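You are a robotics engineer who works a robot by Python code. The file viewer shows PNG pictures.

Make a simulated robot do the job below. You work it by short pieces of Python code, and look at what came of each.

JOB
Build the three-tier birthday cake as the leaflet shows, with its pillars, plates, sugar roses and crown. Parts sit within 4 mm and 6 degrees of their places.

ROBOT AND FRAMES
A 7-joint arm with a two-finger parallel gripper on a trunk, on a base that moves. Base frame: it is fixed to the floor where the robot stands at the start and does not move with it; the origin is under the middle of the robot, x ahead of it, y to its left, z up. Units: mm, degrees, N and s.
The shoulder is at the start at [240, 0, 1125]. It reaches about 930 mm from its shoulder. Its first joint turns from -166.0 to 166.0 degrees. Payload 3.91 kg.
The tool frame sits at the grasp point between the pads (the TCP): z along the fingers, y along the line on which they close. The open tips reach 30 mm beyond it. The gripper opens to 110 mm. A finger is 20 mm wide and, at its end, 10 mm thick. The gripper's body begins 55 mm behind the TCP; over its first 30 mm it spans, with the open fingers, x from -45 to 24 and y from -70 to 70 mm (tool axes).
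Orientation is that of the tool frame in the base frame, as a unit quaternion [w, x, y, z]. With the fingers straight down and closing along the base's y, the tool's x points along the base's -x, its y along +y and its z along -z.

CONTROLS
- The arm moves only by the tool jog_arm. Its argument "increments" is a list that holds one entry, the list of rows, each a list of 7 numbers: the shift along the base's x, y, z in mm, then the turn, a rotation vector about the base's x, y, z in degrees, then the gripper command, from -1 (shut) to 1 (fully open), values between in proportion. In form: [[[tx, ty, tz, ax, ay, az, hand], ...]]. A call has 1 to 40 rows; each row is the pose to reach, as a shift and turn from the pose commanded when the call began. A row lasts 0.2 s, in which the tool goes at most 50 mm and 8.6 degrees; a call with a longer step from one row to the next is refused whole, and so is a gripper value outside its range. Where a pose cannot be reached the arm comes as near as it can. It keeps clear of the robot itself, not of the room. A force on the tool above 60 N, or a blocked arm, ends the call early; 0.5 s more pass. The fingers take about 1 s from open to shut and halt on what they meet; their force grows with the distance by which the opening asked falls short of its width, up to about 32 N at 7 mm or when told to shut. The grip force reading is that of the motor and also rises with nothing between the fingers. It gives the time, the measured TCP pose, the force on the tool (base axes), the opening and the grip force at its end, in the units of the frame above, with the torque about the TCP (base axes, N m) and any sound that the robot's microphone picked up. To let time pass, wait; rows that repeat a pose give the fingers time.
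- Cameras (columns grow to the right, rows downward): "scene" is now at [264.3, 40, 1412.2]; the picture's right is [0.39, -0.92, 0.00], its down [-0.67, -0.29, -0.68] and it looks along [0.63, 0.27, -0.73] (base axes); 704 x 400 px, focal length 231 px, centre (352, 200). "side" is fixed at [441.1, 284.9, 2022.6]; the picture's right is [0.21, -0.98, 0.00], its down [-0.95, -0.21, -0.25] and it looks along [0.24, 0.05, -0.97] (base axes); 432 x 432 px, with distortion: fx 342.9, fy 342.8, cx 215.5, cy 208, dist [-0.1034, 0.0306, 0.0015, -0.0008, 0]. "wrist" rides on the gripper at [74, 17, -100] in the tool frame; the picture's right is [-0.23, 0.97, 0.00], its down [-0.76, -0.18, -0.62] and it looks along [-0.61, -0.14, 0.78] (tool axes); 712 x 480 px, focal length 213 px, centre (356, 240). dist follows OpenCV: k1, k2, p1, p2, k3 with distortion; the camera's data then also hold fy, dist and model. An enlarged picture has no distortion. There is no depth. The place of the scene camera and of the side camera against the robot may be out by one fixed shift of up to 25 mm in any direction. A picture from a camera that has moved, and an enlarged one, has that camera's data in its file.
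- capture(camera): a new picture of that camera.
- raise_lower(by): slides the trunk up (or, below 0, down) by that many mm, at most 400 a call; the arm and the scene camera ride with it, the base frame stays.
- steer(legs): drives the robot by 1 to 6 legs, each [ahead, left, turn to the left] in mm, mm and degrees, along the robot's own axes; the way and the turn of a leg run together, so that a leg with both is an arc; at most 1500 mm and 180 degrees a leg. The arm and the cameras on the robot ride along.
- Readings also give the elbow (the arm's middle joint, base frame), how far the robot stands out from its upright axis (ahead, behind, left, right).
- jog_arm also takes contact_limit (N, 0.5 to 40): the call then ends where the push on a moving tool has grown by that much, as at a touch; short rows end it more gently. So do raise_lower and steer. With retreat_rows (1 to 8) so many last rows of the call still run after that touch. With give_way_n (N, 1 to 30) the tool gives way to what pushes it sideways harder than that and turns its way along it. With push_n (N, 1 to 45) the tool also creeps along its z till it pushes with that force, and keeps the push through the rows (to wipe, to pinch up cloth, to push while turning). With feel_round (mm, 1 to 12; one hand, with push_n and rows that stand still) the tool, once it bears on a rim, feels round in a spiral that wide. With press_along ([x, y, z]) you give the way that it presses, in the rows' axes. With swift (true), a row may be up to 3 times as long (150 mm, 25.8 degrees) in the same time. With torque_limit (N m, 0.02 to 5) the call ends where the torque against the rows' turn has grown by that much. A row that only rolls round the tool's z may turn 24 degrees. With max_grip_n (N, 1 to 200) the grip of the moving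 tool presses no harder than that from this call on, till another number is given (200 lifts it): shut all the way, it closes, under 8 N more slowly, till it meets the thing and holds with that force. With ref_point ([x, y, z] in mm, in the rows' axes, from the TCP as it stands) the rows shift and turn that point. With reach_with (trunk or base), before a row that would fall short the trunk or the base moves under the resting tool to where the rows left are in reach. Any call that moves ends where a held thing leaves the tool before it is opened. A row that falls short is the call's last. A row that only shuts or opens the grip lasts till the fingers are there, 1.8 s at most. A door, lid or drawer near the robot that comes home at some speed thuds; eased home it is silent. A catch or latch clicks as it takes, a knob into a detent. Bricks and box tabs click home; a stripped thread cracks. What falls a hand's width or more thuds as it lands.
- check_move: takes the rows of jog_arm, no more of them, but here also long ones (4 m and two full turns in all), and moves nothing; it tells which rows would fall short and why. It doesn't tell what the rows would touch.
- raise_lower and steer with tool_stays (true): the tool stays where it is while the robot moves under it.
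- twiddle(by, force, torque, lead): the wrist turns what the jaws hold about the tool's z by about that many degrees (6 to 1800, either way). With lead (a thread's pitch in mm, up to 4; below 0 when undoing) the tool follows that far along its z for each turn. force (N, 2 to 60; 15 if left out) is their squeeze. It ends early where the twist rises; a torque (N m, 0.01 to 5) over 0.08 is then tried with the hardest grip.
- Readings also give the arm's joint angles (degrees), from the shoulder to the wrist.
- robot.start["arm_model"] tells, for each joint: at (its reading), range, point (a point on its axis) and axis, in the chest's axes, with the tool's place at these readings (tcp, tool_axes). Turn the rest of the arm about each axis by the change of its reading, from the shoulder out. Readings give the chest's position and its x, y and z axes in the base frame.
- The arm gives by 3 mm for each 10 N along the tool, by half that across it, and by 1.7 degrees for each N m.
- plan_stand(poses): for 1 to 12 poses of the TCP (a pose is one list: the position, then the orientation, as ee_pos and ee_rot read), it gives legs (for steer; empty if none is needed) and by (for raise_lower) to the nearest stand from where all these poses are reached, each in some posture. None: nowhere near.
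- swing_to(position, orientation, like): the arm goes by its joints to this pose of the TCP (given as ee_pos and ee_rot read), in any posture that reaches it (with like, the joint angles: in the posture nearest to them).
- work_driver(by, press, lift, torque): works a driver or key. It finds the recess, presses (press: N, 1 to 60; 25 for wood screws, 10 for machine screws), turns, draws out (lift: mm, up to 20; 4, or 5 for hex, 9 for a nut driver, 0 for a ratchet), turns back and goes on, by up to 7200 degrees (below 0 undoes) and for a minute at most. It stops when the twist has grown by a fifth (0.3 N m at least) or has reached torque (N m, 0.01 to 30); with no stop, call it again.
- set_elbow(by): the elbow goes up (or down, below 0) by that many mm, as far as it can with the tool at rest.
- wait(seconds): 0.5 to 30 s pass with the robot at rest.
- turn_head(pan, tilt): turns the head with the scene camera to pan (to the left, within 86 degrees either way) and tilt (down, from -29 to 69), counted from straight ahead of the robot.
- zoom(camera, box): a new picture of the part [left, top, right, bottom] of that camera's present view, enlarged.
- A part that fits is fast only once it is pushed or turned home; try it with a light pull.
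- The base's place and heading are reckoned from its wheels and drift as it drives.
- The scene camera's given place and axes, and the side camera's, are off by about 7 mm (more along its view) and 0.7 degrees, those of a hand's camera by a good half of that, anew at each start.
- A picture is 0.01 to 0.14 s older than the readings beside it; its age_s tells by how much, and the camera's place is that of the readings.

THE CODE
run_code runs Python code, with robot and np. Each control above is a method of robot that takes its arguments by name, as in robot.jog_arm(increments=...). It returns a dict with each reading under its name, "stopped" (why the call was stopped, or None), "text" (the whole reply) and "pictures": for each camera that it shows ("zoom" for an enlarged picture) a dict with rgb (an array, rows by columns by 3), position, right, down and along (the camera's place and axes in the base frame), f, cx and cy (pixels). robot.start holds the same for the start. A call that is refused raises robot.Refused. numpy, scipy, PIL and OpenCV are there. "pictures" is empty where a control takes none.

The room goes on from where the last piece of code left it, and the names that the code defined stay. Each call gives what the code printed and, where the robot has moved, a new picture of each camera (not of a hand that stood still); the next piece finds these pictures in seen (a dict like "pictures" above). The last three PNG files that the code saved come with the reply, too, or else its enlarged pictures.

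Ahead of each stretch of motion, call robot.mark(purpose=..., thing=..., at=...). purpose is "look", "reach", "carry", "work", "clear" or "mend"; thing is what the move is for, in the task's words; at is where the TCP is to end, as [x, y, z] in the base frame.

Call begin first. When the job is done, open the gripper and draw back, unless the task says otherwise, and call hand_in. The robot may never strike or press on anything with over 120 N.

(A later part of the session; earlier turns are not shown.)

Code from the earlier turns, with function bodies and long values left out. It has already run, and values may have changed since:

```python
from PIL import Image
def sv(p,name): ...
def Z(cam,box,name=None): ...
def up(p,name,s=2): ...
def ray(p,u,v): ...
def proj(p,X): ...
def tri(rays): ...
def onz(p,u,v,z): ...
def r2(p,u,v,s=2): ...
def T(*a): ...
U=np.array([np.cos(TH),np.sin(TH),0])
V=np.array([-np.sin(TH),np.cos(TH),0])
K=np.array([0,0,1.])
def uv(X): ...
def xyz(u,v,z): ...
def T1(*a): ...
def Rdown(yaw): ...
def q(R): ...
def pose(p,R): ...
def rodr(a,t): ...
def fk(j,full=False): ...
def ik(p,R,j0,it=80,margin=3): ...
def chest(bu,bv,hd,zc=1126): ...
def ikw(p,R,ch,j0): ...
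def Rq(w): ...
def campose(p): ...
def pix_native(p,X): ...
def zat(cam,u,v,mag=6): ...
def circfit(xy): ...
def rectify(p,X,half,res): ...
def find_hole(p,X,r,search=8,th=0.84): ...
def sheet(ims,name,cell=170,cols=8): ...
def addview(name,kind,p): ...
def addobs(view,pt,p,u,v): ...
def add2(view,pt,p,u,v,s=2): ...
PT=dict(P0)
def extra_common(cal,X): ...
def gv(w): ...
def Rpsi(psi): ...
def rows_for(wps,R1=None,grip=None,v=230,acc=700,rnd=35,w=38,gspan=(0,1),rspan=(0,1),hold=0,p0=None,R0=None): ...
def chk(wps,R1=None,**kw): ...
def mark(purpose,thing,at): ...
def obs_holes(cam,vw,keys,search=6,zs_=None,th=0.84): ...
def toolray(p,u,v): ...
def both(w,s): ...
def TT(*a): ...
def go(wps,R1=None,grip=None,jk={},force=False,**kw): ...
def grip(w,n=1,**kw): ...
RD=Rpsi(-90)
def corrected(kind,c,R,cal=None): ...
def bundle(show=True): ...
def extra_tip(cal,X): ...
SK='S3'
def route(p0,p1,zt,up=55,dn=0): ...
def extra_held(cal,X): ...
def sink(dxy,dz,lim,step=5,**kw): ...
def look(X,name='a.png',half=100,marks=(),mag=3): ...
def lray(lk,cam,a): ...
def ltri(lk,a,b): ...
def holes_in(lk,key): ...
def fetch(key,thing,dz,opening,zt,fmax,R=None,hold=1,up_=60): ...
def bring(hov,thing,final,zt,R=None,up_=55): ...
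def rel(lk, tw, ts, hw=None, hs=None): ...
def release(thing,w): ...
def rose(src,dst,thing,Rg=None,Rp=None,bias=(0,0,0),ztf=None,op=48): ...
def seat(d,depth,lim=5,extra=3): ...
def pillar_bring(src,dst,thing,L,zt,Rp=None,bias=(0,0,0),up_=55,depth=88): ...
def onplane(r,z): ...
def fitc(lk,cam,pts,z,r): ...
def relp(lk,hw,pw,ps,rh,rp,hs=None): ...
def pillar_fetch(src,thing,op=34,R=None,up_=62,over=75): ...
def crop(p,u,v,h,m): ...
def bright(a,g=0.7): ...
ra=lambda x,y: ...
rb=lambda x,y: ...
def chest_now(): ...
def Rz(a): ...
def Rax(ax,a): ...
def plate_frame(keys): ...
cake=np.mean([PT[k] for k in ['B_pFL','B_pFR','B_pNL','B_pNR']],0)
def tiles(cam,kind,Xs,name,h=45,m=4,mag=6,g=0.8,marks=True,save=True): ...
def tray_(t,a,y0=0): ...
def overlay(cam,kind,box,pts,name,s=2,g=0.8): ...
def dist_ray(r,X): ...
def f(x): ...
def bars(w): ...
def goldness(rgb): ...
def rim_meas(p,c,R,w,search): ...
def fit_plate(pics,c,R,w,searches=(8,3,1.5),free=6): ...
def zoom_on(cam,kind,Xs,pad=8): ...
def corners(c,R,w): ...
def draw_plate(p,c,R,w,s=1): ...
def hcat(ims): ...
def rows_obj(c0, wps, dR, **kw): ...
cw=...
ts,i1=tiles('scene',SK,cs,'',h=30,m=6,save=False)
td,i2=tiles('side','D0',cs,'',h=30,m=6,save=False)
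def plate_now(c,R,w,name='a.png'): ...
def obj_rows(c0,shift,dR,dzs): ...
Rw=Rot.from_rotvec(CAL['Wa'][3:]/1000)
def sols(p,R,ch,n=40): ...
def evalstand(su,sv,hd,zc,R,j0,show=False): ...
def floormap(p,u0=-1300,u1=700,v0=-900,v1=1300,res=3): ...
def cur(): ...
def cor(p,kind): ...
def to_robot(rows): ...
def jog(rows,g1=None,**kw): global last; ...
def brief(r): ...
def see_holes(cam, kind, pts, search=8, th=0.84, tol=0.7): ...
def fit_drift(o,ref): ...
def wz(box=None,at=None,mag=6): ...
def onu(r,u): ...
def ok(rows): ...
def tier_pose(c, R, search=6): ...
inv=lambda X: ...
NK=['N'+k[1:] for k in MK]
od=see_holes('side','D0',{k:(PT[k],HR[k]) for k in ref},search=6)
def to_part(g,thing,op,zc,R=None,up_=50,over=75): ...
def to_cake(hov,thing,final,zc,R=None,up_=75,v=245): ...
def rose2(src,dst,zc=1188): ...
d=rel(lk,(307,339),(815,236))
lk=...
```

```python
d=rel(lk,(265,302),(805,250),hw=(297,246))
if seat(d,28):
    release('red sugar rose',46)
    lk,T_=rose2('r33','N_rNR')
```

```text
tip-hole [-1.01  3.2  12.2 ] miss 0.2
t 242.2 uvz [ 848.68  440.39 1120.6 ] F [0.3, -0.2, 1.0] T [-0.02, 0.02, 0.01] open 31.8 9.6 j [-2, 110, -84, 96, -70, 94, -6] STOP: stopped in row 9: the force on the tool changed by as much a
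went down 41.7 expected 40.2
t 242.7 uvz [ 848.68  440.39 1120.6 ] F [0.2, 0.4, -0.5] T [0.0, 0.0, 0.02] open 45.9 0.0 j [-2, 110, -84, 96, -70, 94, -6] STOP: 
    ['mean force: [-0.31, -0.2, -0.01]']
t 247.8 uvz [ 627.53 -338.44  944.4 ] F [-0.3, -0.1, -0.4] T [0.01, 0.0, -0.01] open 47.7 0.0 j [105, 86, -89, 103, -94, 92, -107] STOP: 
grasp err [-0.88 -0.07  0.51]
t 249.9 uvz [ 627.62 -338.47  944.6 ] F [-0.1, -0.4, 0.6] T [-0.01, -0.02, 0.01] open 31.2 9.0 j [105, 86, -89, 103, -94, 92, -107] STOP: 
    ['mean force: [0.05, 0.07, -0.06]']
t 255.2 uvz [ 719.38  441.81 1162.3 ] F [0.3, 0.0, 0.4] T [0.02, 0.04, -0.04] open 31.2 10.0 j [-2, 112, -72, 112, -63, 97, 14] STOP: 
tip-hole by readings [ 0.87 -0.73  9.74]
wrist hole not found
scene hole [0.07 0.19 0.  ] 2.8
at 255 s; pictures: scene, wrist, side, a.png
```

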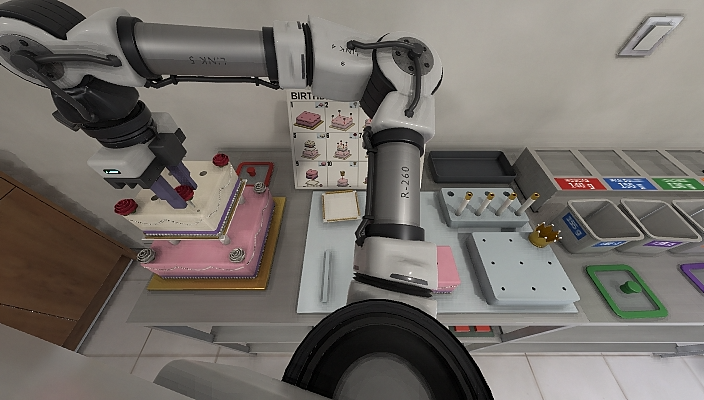

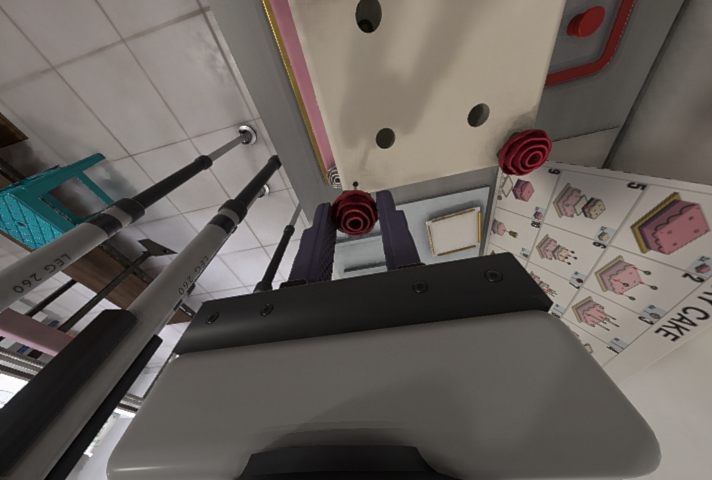

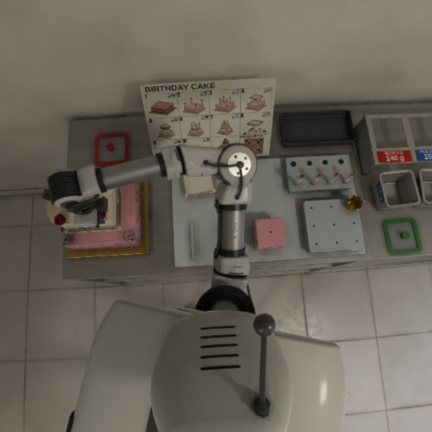

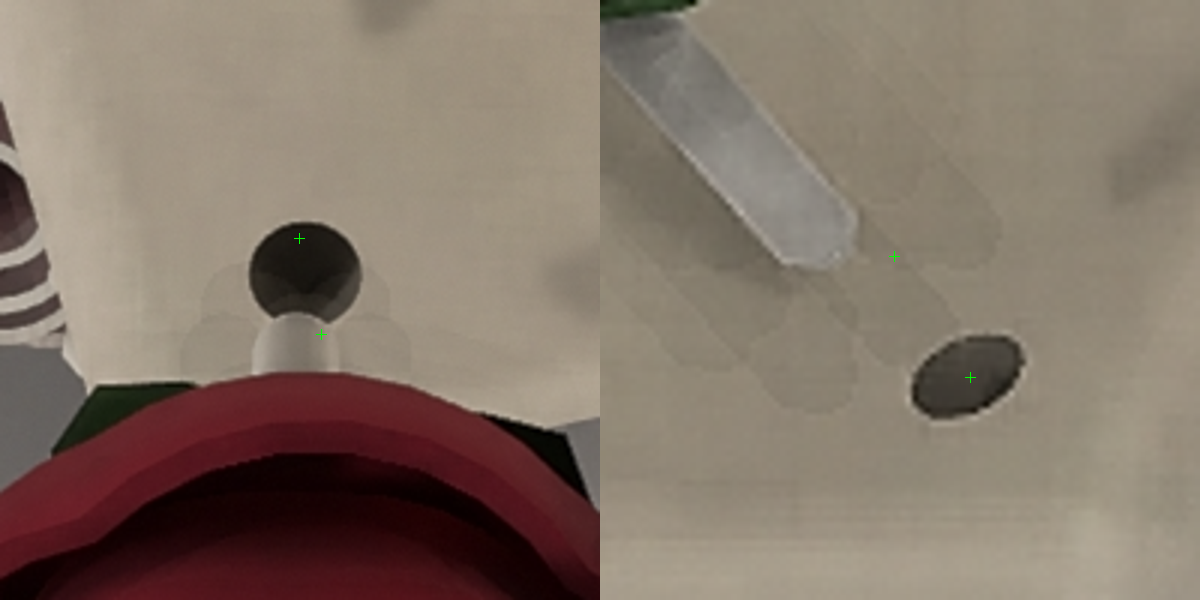

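```python
d=rel(lk,(296,354),(818,238),hw=(305,274))
LS=120.
def pillar2(src,dst,zc=1245):
    to_part(PT[src]+[0,0,2]+xyz(0.5,0,0),'short pillar',32,1195); grip(0,max_grip_n=20)
    p,R=cur(); tip=R.inv().apply(PT[src]-[0,0,LS]-p); tip[1]=0
    h=PT[dst]; hov=h+[0,0,11]-RD.apply(tip)+xyz(0.5,-1,0)
    to_cake(hov,'short pillar',hov-[0,0,84],zc,up_=80)
    p,R=cur(); T_=p+R.apply(tip); print('tip-hole by readings',uv(T_-h))
    lk=look(h+[0,0,7],marks=[h,T_],half=150,mag=2); lk['H']=h; return lk,T_
if seat(d,28):
    release('red sugar rose',46)
    lk,T_=pillar2('S1','N_pFL')
```

```text
tip-hole [ 0.02  1.52 12.22] miss 0.23
t 257.7 uvz [ 720.26  440.85 1121.7 ] F [-0.7, -1.0, 0.0] T [-0.02, -0.02, -0.03] open 31.2 9.6 j [-2, 109, -76, 115, -67, 94, 15] STOP: stopped in row 9: the force on the tool changed by as much a
went down 40.6 expected 40.2
t 258.5 uvz [ 720.35  440.82 1121.7 ] F [0.1, -0.5, 0.4] T [0.03, -0.02, 0.01] open 46.3 0.1 j [-2, 109, -76, 115, -67, 94, 15] STOP: 
    ['mean force: [0.27, 0.05, 0.25]']
t 262.7 uvz [ 842.7  -158.08  989.8 ] F [0.4, -0.2, 0.6] T [0.0, -0.02, -0.02] open 32.4 0.0 j [74, 94, -89, 106, -86, 90, -73] STOP: 
grasp err [-0.15 -0.39 -0.94]
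t 263.9 uvz [ 842.55 -157.52  990.7 ] F [0.4, 0.4, -0.6] T [-0.02, 0.02, -0.03] open 13.3 19.6 j [74, 94, -89, 106, -86, 90, -73] STOP: 
    ['mean force: [-0.12, -0.07, 0.26]']
t 268.7 uvz [ 818.05  540.06 1221.6 ] F [-0.9, -0.5, 0.5] T [0.01, -0.01, 0.01] open 13.2 19.5 j [-21, 116, -81, 75, -67, 104, -4] STOP: 
tip-hole by readings [-0.16 -1.97 10.29]
at 269 s; pictures: scene, wrist, side, a.png
```

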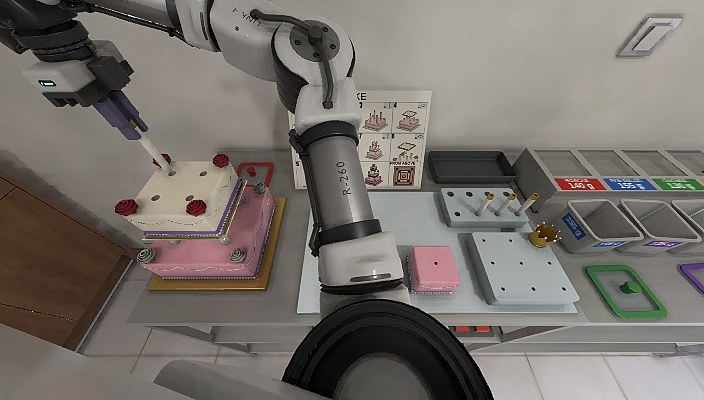

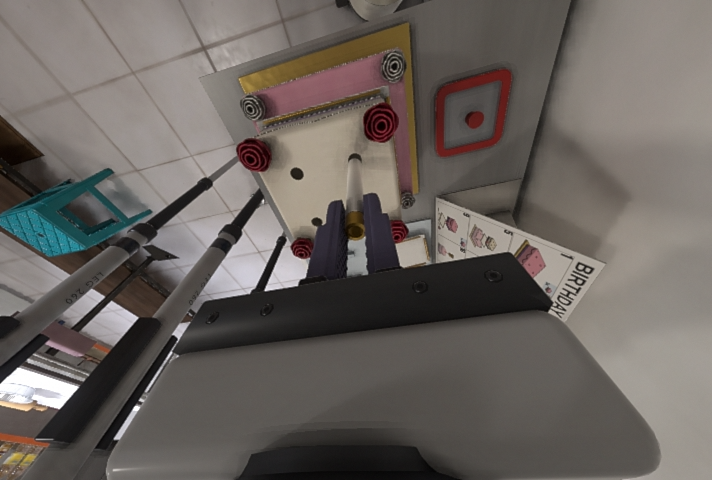

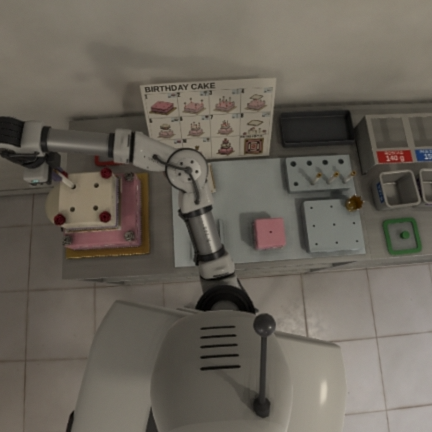

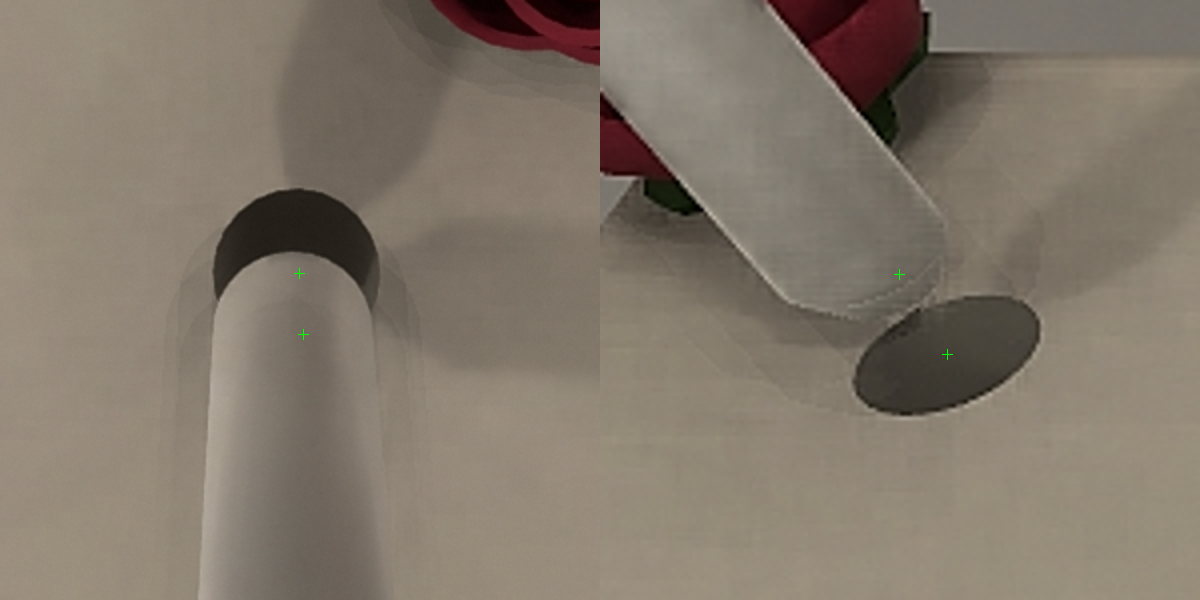

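```python
d=relp(lk,[(217,298),(213,268),(226,225),(255,199),(297,188),(338,199),(367,226),(380,268),(375,300)],[(217,312),(232,281),(260,259),(294,251),(330,259),(357,281),(371,310)],[(785,298),(830,307),(880,295),(920,271),(941,245),(943,222)],7.75,6.8,hs=(947,355))
okk=seat(d,73,lim=6,extra=8)
lk=look(PT['N_pFL']+[0,0,25],half=200,mag=1)
```

```text
hole(wrist) [-0.36 -0.07  0.  ] 0.18 foot-hole [-0.26 -0.31 13.12] res [ 0.1  0.  -0.  -0.1  0.   0.1  0.1  0.  -0.   0.   0.   0.  -0. ]
t 273.2 uvz [ 818.69  540.51 1140.6 ] F [0.2, 0.7, 0.6] T [-0.01, -0.02, 0.03] open 13.2 19.1 j [-19, 110, -85, 84, -71, 97, -1] STOP: stopped in row 20: the force on the tool changed by as much 
went down 81.0 expected 86.1
at 273 s; pictures: scene, wrist, side, a.png
```

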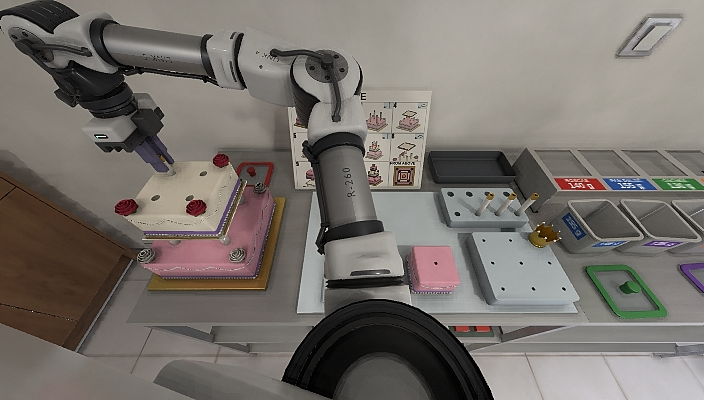

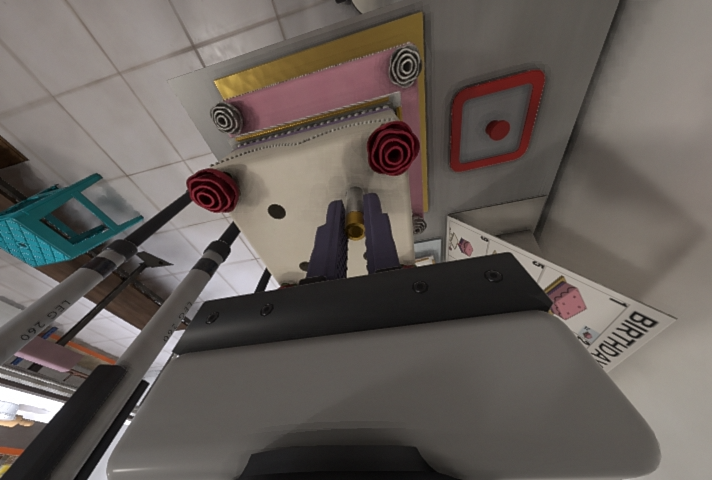

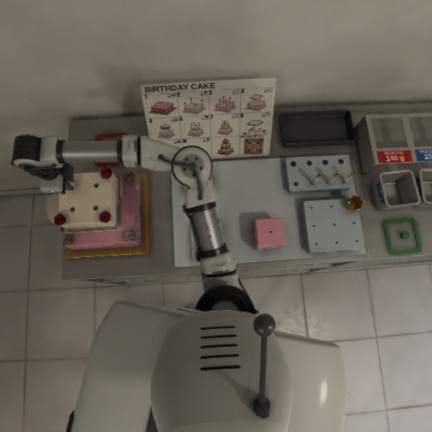

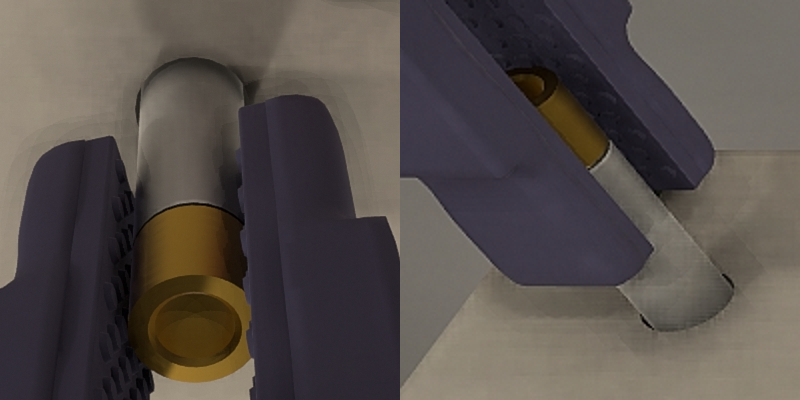

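```python
release('short pillar',26)
lk,T_=pillar2('S2','N_pNL')
```

```text
t 273.9 uvz [ 818.72  540.6  1140.6 ] F [0.2, 0.0, -0.2] T [0.02, 0.0, -0.02] open 26.4 0.0 j [-19, 110, -85, 84, -71, 97, -1] STOP: 
    ['mean force: [0.04, 0.25, -0.01]']
t 278.7 uvz [ 841.56 -215.87  991.2 ] F [0.3, 0.8, 0.4] T [-0.03, -0.03, 0.02] open 31.7 0.0 j [74, 94, -88, 97, -86, 91, -83] STOP: 
grasp err [-1.24 -0.39  0.41]
t 280.0 uvz [ 842.31 -214.62  990.9 ] F [-0.1, -1.0, 0.2] T [0.02, 0.01, -0.02] open 13.7 18.7 j [74, 94, -88, 97, -86, 91, -82] STOP: 
    ['mean force: [-0.18, 0.01, -0.02]']
t 284.9 uvz [ 750.41  540.1  1223.6 ] F [0.4, 0.4, -0.5] T [0.0, 0.0, 0.03] open 13.6 18.0 j [-20, 116, -78, 86, -64, 103, 7] STOP: 
tip-hole by readings [ 0.48 -2.19 12.12]
at 285 s; pictures: scene, wrist, side, a.png
```

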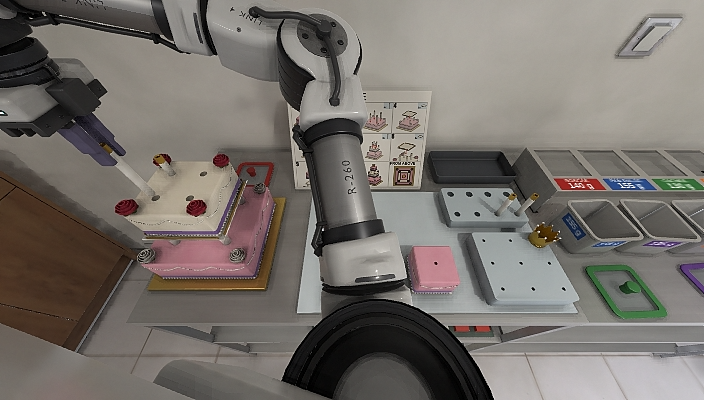

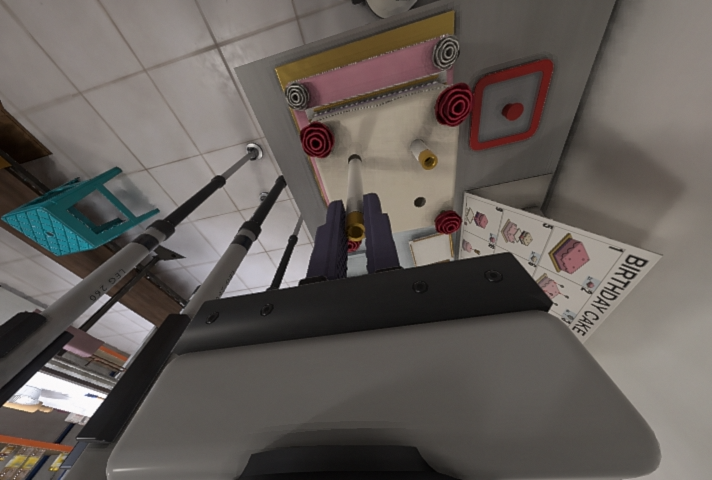

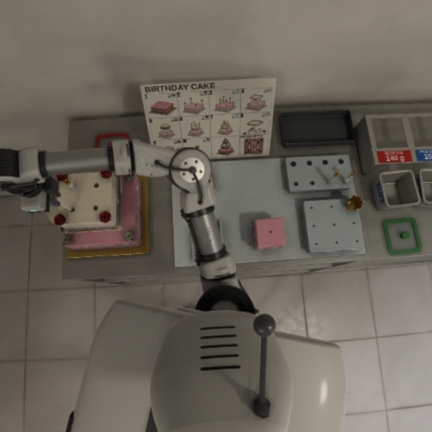

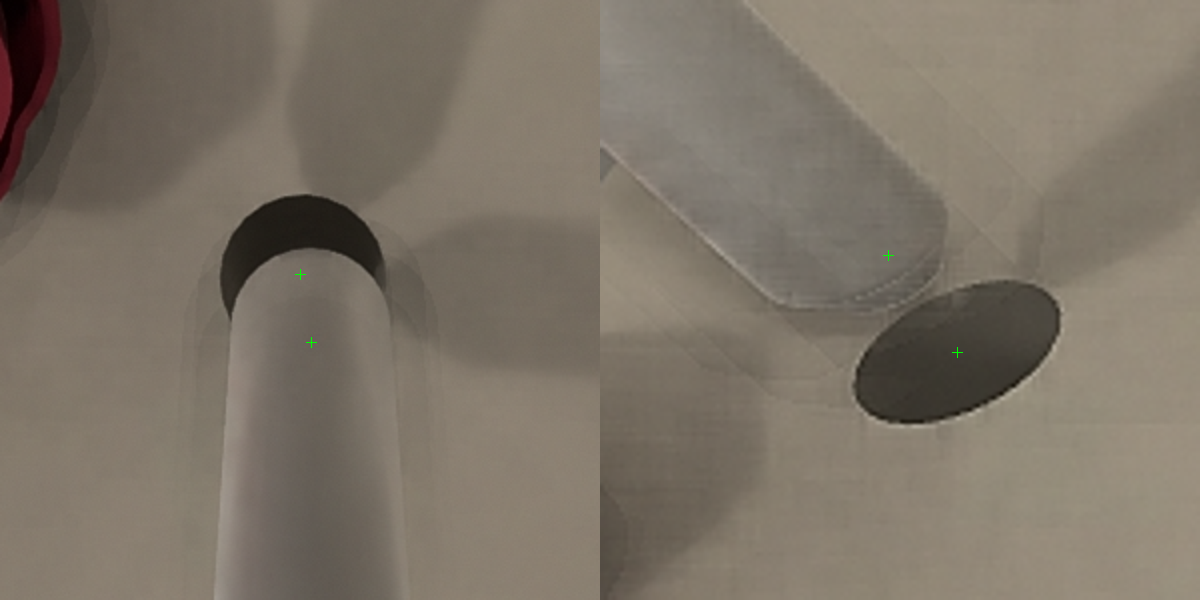

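```python
d=relp(lk,[(230,315),(220,278),(232,234),(262,205),(303,194),(344,205),(373,233),(385,270)],[(234,308),(248,277),(276,255),(310,247),(346,255),(373,277),(387,306)],[(770,297),(815,305),(870,293),(915,267),(942,235),(943,203)],7.75,6.8,hs=(958,352))
if abs(d[0])<4 and abs(d[1])<4 and seat(d,68,lim=6,extra=5):
    release('short pillar',26)
    lk,T_=pillar2('S3','N_pFR')
```

```text
hole(wrist) [ 0.19 -0.69  0.  ] 0.27 foot-hole [ 0.75  0.34 13.26] res [ 0.1  0.1  0.  -0.  -0.   0.   0.  -0.1 -0.2 -0.   0.1  0.1  0. ]
t 289.1 uvz [ 749.36  540.8  1142.  ] F [0.4, 0.5, 0.2] T [0.01, 0.02, 0.03] open 13.6 18.1 j [-18, 110, -82, 94, -69, 96, 10] STOP: stopped in row 18: the force on the tool changed by as much 
went down 81.6 expected 81.3
t 289.9 uvz [ 749.39  540.9  1142.  ] F [0.3, 0.5, 0.2] T [0.0, 0.01, -0.02] open 26.3 0.1 j [-18, 110, -82, 94, -69, 96, 10] STOP: 
    ['mean force: [-0.1, 0.13, 0.31]']
t 294.9 uvz [ 843.14 -273.16  989.3 ] F [0.7, 0.5, 0.1] T [0.01, -0.02, 0.02] open 31.2 0.1 j [74, 93, -89, 88, -87, 91, -92] STOP: 
grasp err [ 0.25  0.2  -1.49]
t 296.5 uvz [ 843.71 -273.73  990.3 ] F [-0.1, 0.1, 0.1] T [0.04, -0.02, 0.0] open 13.5 19.2 j [74, 93, -89, 87, -87, 91, -92] STOP: 
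    ['mean force: [0.04, 0.06, 0.11]']
t 301.1 uvz [ 816.89  472.84 1221.2 ] F [-0.3, -1.1, 0.3] T [0.0, -0.01, -0.02] open 13.5 19.0 j [-9, 117, -78, 87, -63, 103, -3] STOP: 
tip-hole by readings [-0.5  -0.74 10.32]
at 301 s; pictures: scene, wrist, side, a.png
```

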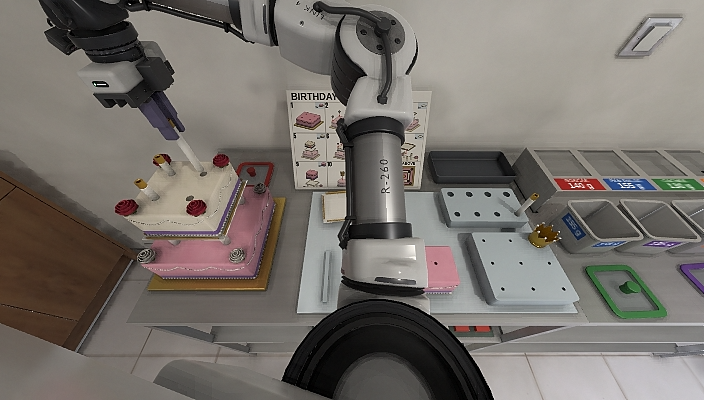

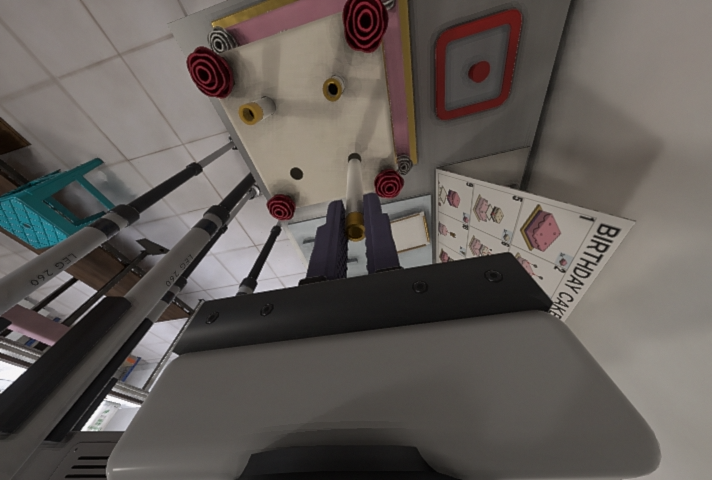

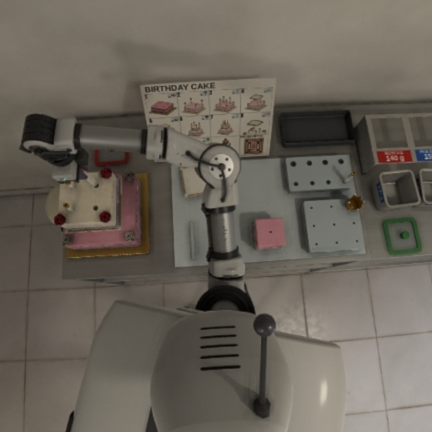

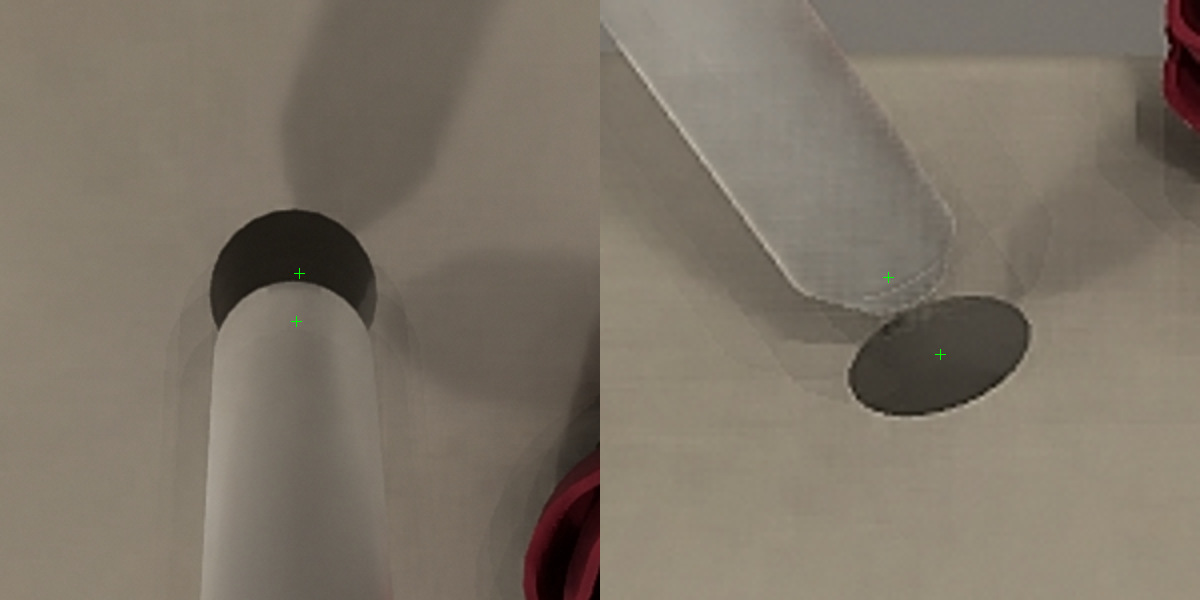

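```python
d=relp(lk,[(218,328),(210,292),(222,248),(252,219),(294,209),(335,220),(364,248),(377,290),(370,327)],[(218,341),(233,311),(261,289),(295,281),(331,289),(358,311),(372,340)],[(797,289),(840,301),(888,293),(928,270),(950,240),(951,216)],7.75,6.8,hs=(939,355))
if abs(d[0])<4 and abs(d[1])<4 and seat(d,68,lim=6,extra=5):
    release('short pillar',26)
    lk,T_=pillar2('S4','N_pNR')
```

```text
hole(wrist) [-1.01 -1.88  0.  ] 0.22 foot-hole [-0.09 -0.89 13.75] res [ 0.1  0.  -0.1 -0.1  0.   0.1  0.1  0.1 -0.   0.   0.  -0.1  0. ]
t 305.4 uvz [ 818.41  472.73 1139.6 ] F [0.6, -0.1, 0.6] T [0.02, -0.03, 0.03] open 13.5 18.1 j [-7, 111, -83, 95, -68, 95, -1] STOP: stopped in row 18: the force on the tool changed by as much 
went down 81.6 expected 81.8
t 306.1 uvz [ 818.53  472.8  1139.5 ] F [-0.1, -0.1, 0.3] T [0.02, 0.02, 0.02] open 26.7 0.0 j [-7, 111, -83, 95, -68, 95, -1] STOP: 
    ['mean force: [0.12, 0.21, 0.42]']
t 311.1 uvz [ 841.05 -330.58  991.  ] F [0.3, 0.9, -0.4] T [0.01, -0.01, -0.02] open 31.7 0.0 j [72, 93, -89, 76, -88, 92, -101] STOP: 
grasp err [-1.93  0.84  0.23]
t 312.5 uvz [ 840.93 -330.65  991.2 ] F [0.5, -0.9, -0.5] T [-0.01, 0.01, -0.01] open 13.6 18.3 j [72, 93, -89, 76, -88, 92, -101] STOP: 
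    ['mean force: [0.24, 0.11, 0.35]']
t 317.6 uvz [ 753.27  473.53 1223.5 ] F [-0.1, 0.7, -0.2] T [-0.01, -0.01, 0.02] open 13.5 18.2 j [-8, 115, -72, 97, -62, 103, 8] STOP: 
tip-hole by readings [ 3.7  -1.26 11.74]
at 318 s; pictures: scene, wrist, side, a.png
```

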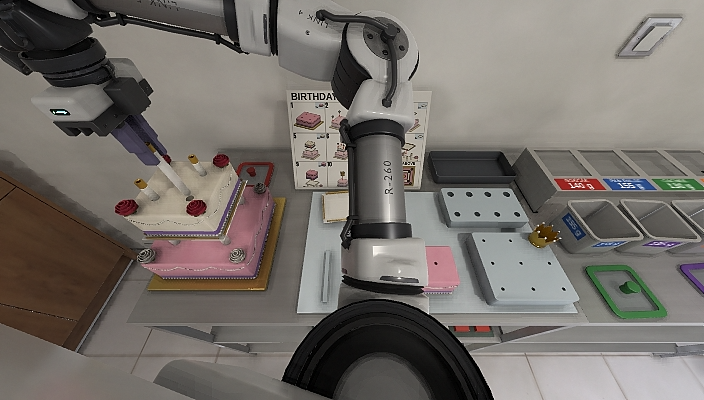

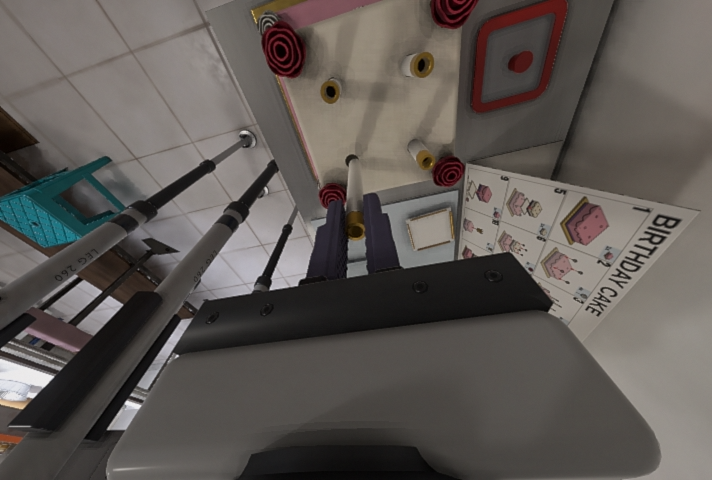

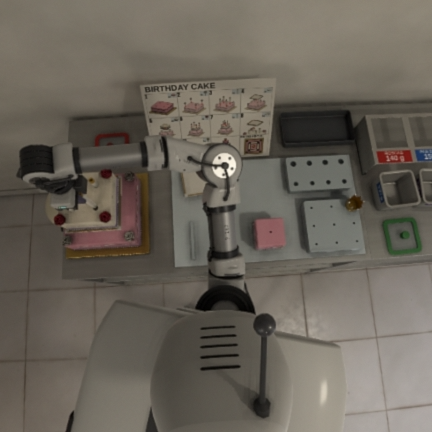

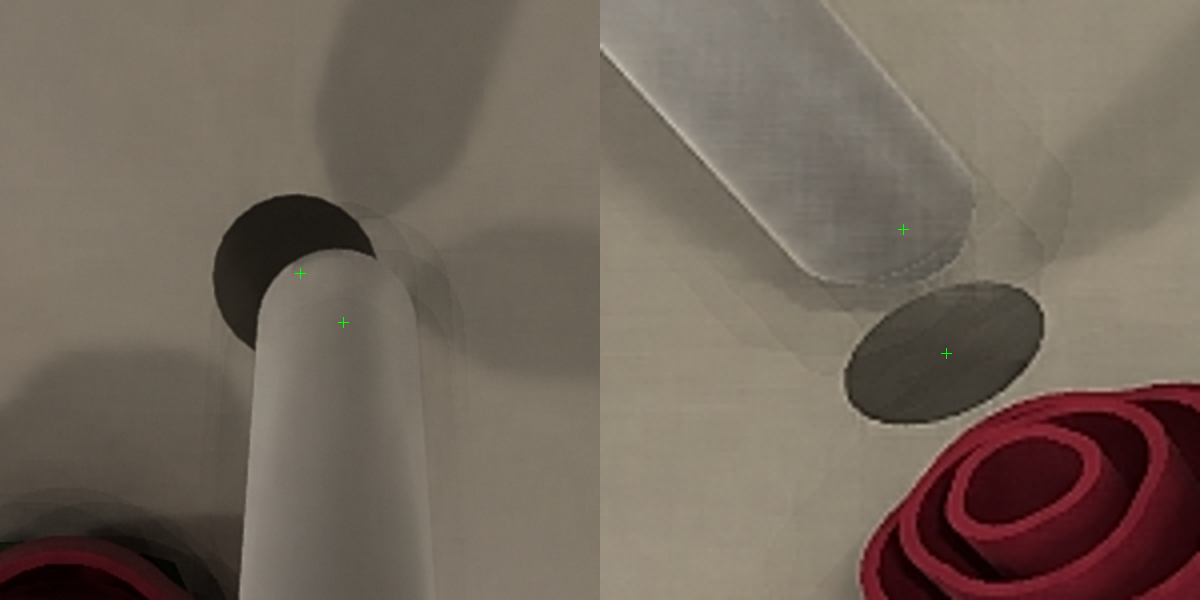

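```python
d=relp(lk,[(252,347),(224,317),(213,275),(225,233),(255,205),(296,194),(337,205),(364,230),(375,256)],[(261,308),(276,278),(304,256),(338,248),(373,256),(400,278),(415,308)],[(802,269),(845,283),(895,275),(940,251),(968,220),(970,187)],7.75,6.8,hs=(945,353))
if abs(d[0])<5.5 and abs(d[1])<4 and seat(d,68,lim=6,extra=5):
    release('short pillar',26)
cS,aS,wS=plate_frame(['SP_NL','SP_NR','SP_FL','SP_FR']); print(uv(cS),aS,wS)
R0=Rz(16+aS).as_matrix(); pW=cor(Z('wrist',[330,150,560,330]),'W'); pS=zoom_on('scene',SK,corners(cS,R0,wS)); pD=zoom_on('side','D0',corners(cS,R0,wS))
Image.fromarray(hcat([draw_plate(pS,cS,R0,wS),draw_plate(pD,cS,R0,wS)])).save('a.png')
```

```text
hole(wrist) [-0.47 -0.47  0.  ] 0.25 foot-hole [ 3.67 -0.52 12.99] res [ 0.1  0.  -0.1 -0.  -0.   0.   0.1  0.  -0.1  0.   0.   0.1 -0.1]
t 321.9 uvz [ 748.12  474.43 1141.9 ] F [0.7, 0.4, 0.9] T [0.02, 0.0, 0.0] open 13.5 18.4 j [-7, 110, -78, 106, -68, 96, 11] STOP: stopped in row 18: the force on the tool changed by as much 
went down 81.6 expected 81.0
t 322.7 uvz [ 748.24  474.5  1141.9 ] F [-0.2, -0.1, -0.5] T [0.05, -0.03, -0.01] open 26.3 0.0 j [-7, 110, -78, 106, -68, 96, 11] STOP: 
    ['mean force: [0.2, 0.42, 0.82]']
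[887.31 183.45 880.03] 6.842987523070787 109.37329287742674
at 323 s; pictures: scene, wrist, side, a.png
```

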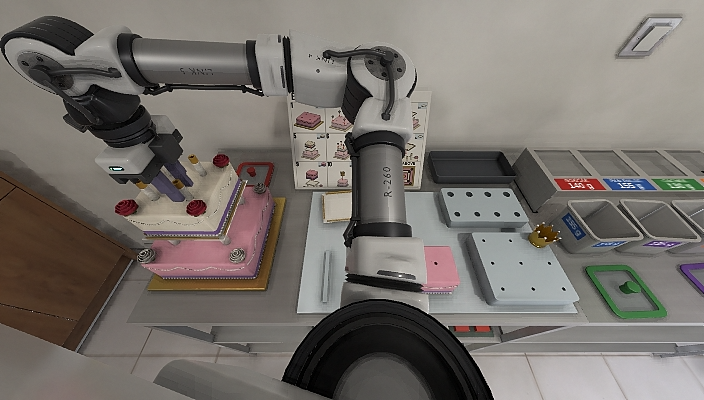

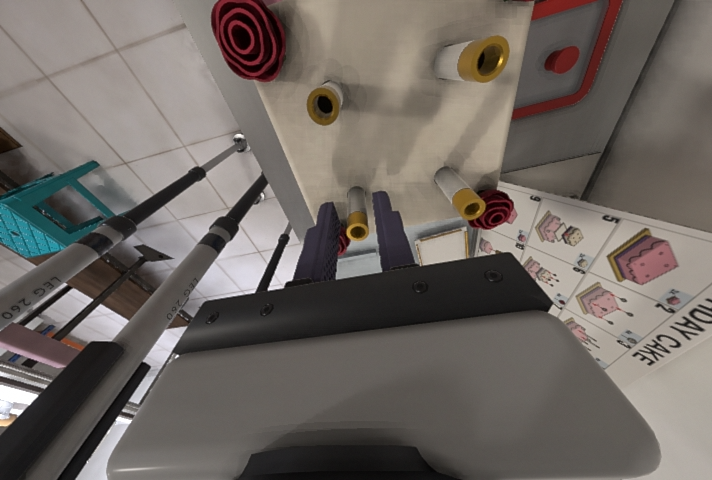

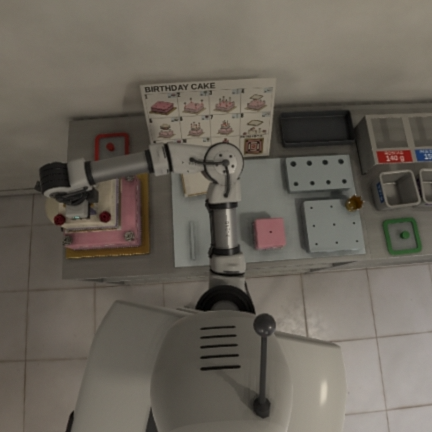

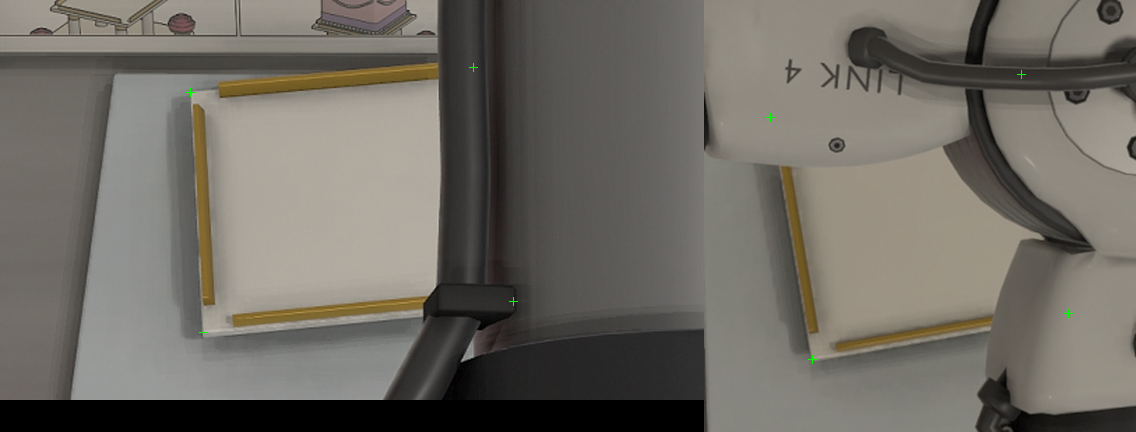

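```python
th=26.; t_=np.radians(th); f2=np.array([np.sin(t_),-np.cos(t_)]); n2=np.array([np.cos(t_),np.sin(t_)])
nD=n2@[2.7,5.5]; nA=n2@[0,-3]; ftip=nD/n2[0]*f2[0]; tcp2=(nD+nA)/2*n2+(ftip-30.5)*f2; print(tcp2)
RG=Rz(aS)*Rax(V,-th)*Rpsi(-90); gP=cS+Rz(aS).apply(-U*(wS/2-tcp2[0]))+K*tcp2[1]; print(uv(gP),uv(RG.apply([0,0,1])))
p0=cur()[0]; pre=gP-RG.apply([0,0,22]); mark('reach','small plate',gP)
go([p0+[0,0,55],xyz(810,310,1195),xyz(800,185,1060),gP-RG.apply([0,0,80]),pre],RG,16,v=245,acc=380,rnd=[20,80,60,35],gspan=(0.2,0.6),rspan=(0.3,0.88),hold=1)
print('err',uv(cur()[0]-pre))
wSE=wS+1.9; R0=Rz(16+aS).as_matrix()
pS=zoom_on('scene',SK,corners(cS,R0,wS)); pD=zoom_on('side','D0',corners(cS,R0,wS)); pW=wz([280,0,620,300])
cw,Rw=fit_plate([pW],cS,R0,wSE); 
try: cs_,Rs_=fit_plate([pS,pD],cS,R0,wSE)
except Exception as e: print(e)
Image.fromarray(hcat([draw_plate(pS,cS,R0,wS),draw_plate(pW,cw,Rw,wSE)])).save('a.png')
tops2=[PT[k]+[0,0,49.5] for k in ['N_pFL','N_pFR','N_pNL','N_pNR']]
ts,i1=tiles('scene',SK,tops2,'',h=36,m=5,save=False); td,i2=tiles('side','D0',tops2,'',h=36,m=5,save=False)
Image.fromarray(np.concatenate([i1,i2],0)).save('b.png')
```

```text
[-10.75  26.06]
[822.34 175.65 906.09] [ 0.44  0.05 -0.9 ]
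CHECK: would fall short: row 12, 13 (row 12: joint 4 at its end (1 is at the shoulder); short by 28.0 mm and 3.0 degrees; another posture of the arm reaches the last pose; with reach_with the robot looks for a place from which the rows are in reach)
Traceback (most recent call last):
  File "code94", line 6, in <module>
    go([p0+[0,0,55],xyz(810,310,1195),xyz(800,185,1060),gP-RG.apply([0,0,80]),pre],RG,16,v=245,acc=380,rnd=[20,80,60,35],gspan=(0.2,0.6),rspan=(0.3,0.88),hold=1)
    ~~^^^^^^^^^^^^^^^^^^^^^^^^^^^^^^^^^^^^^^^^^^^^^^^^^^^^^^^^^^^^^^^^^^^^^^^^^^^^^^^^^^^^^^^^^^^^^^^^^^^^^^^^^^^^^^^^^^^^^^^^^^^^^^^^^^^^^^^^^^^^^^^^^^^^^^^^^^^
  File "code23", line 9, in go
    if not ok(rows) and not force: raise RuntimeError('check failed')
                                   ^^^^^^^^^^^^^^^^^^^^^^^^^^^^^^^^^^
RuntimeError: check failed
at 323 s; pictures: scene, wrist, side
```

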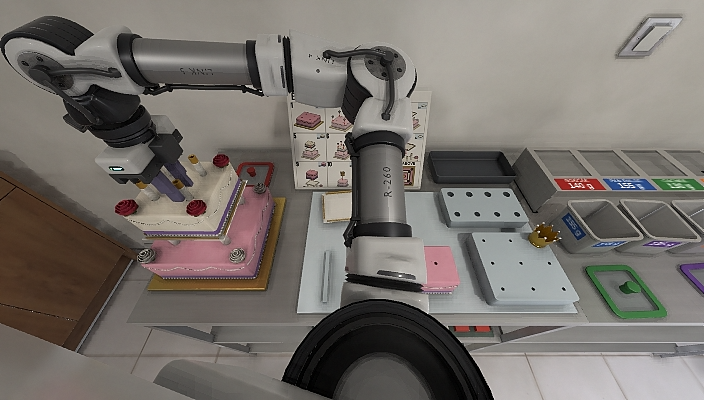

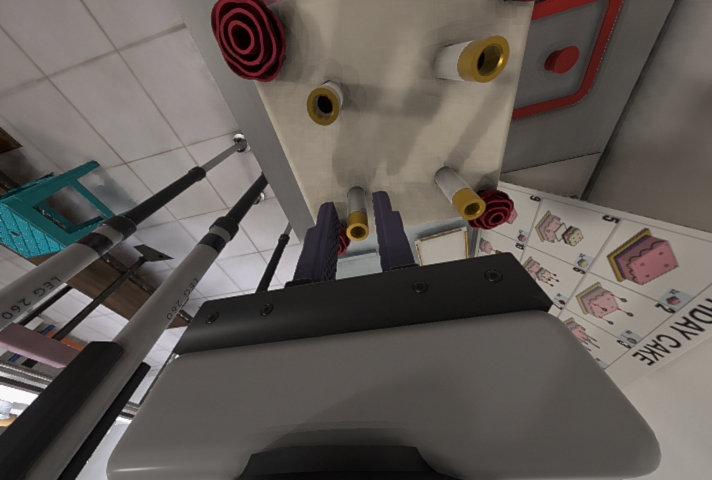

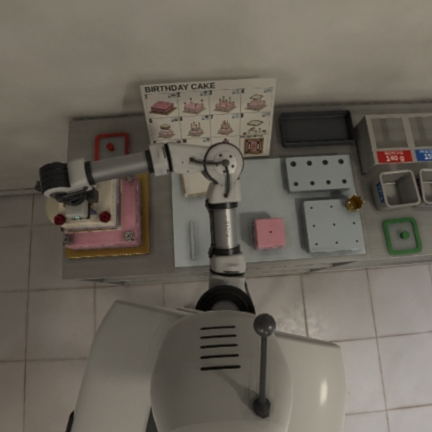

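```python
go([p0+[0,0,55],xyz(825,310,1195),xyz(838,185,1040),gP-RG.apply([0,0,40]),pre],RG,16,v=245,acc=380,rnd=[20,80,60,20],gspan=(0.2,0.6),rspan=(0.3,0.9),hold=1)
print('err',uv(cur()[0]-pre))
wSE=wS+1.9; R0=Rz(16+aS).as_matrix()
pS=zoom_on('scene',SK,corners(cS,R0,wS)); pD=zoom_on('side','D0',corners(cS,R0,wS)); pW=wz([280,0,620,300])
cw,Rw=fit_plate([pW],cS,R0,wSE); 
try: cs_,Rs_=fit_plate([pS,pD],cS,R0,wSE)
except Exception as e: print(e)
Image.fromarray(hcat([draw_plate(pS,cS,R0,wS),draw_plate(pW,cw,Rw,wSE)])).save('a.png')
tops2=[PT[k]+[0,0,49.5] for k in ['N_pFL','N_pFR','N_pNL','N_pNR']]
ts,i1=tiles('scene',SK,tops2,'',h=36,m=5,save=False); td,i2=tiles('side','D0',tops2,'',h=36,m=5,save=False)
Image.fromarray(np.concatenate([i1,i2],0)).save('b.png')
```

```text
t 326.2 uvz [812.18 173.04 926.  ] F [0.1, -0.5, -0.3] T [-0.03, -0.03, 0.0] open 15.4 0.0 j [51, 86, -98, 145, -124, 81, -16] STOP: 
err [-0.58 -1.46  0.13]
n [[24, 24, 21, 19]] rms 0.03 c [889.51 181.57 880.05] yaw 6.83 normal tilt u,v [-0.17 -0.36]
n [[0, 17, 0, 0], [24, 24, 8, 24]] rms 0.07 c [891.24 183.57 868.78] yaw 6.75 normal tilt u,v [-0.72 -0.54]
at 326 s; pictures: scene, wrist, side, a.png, b.png
```

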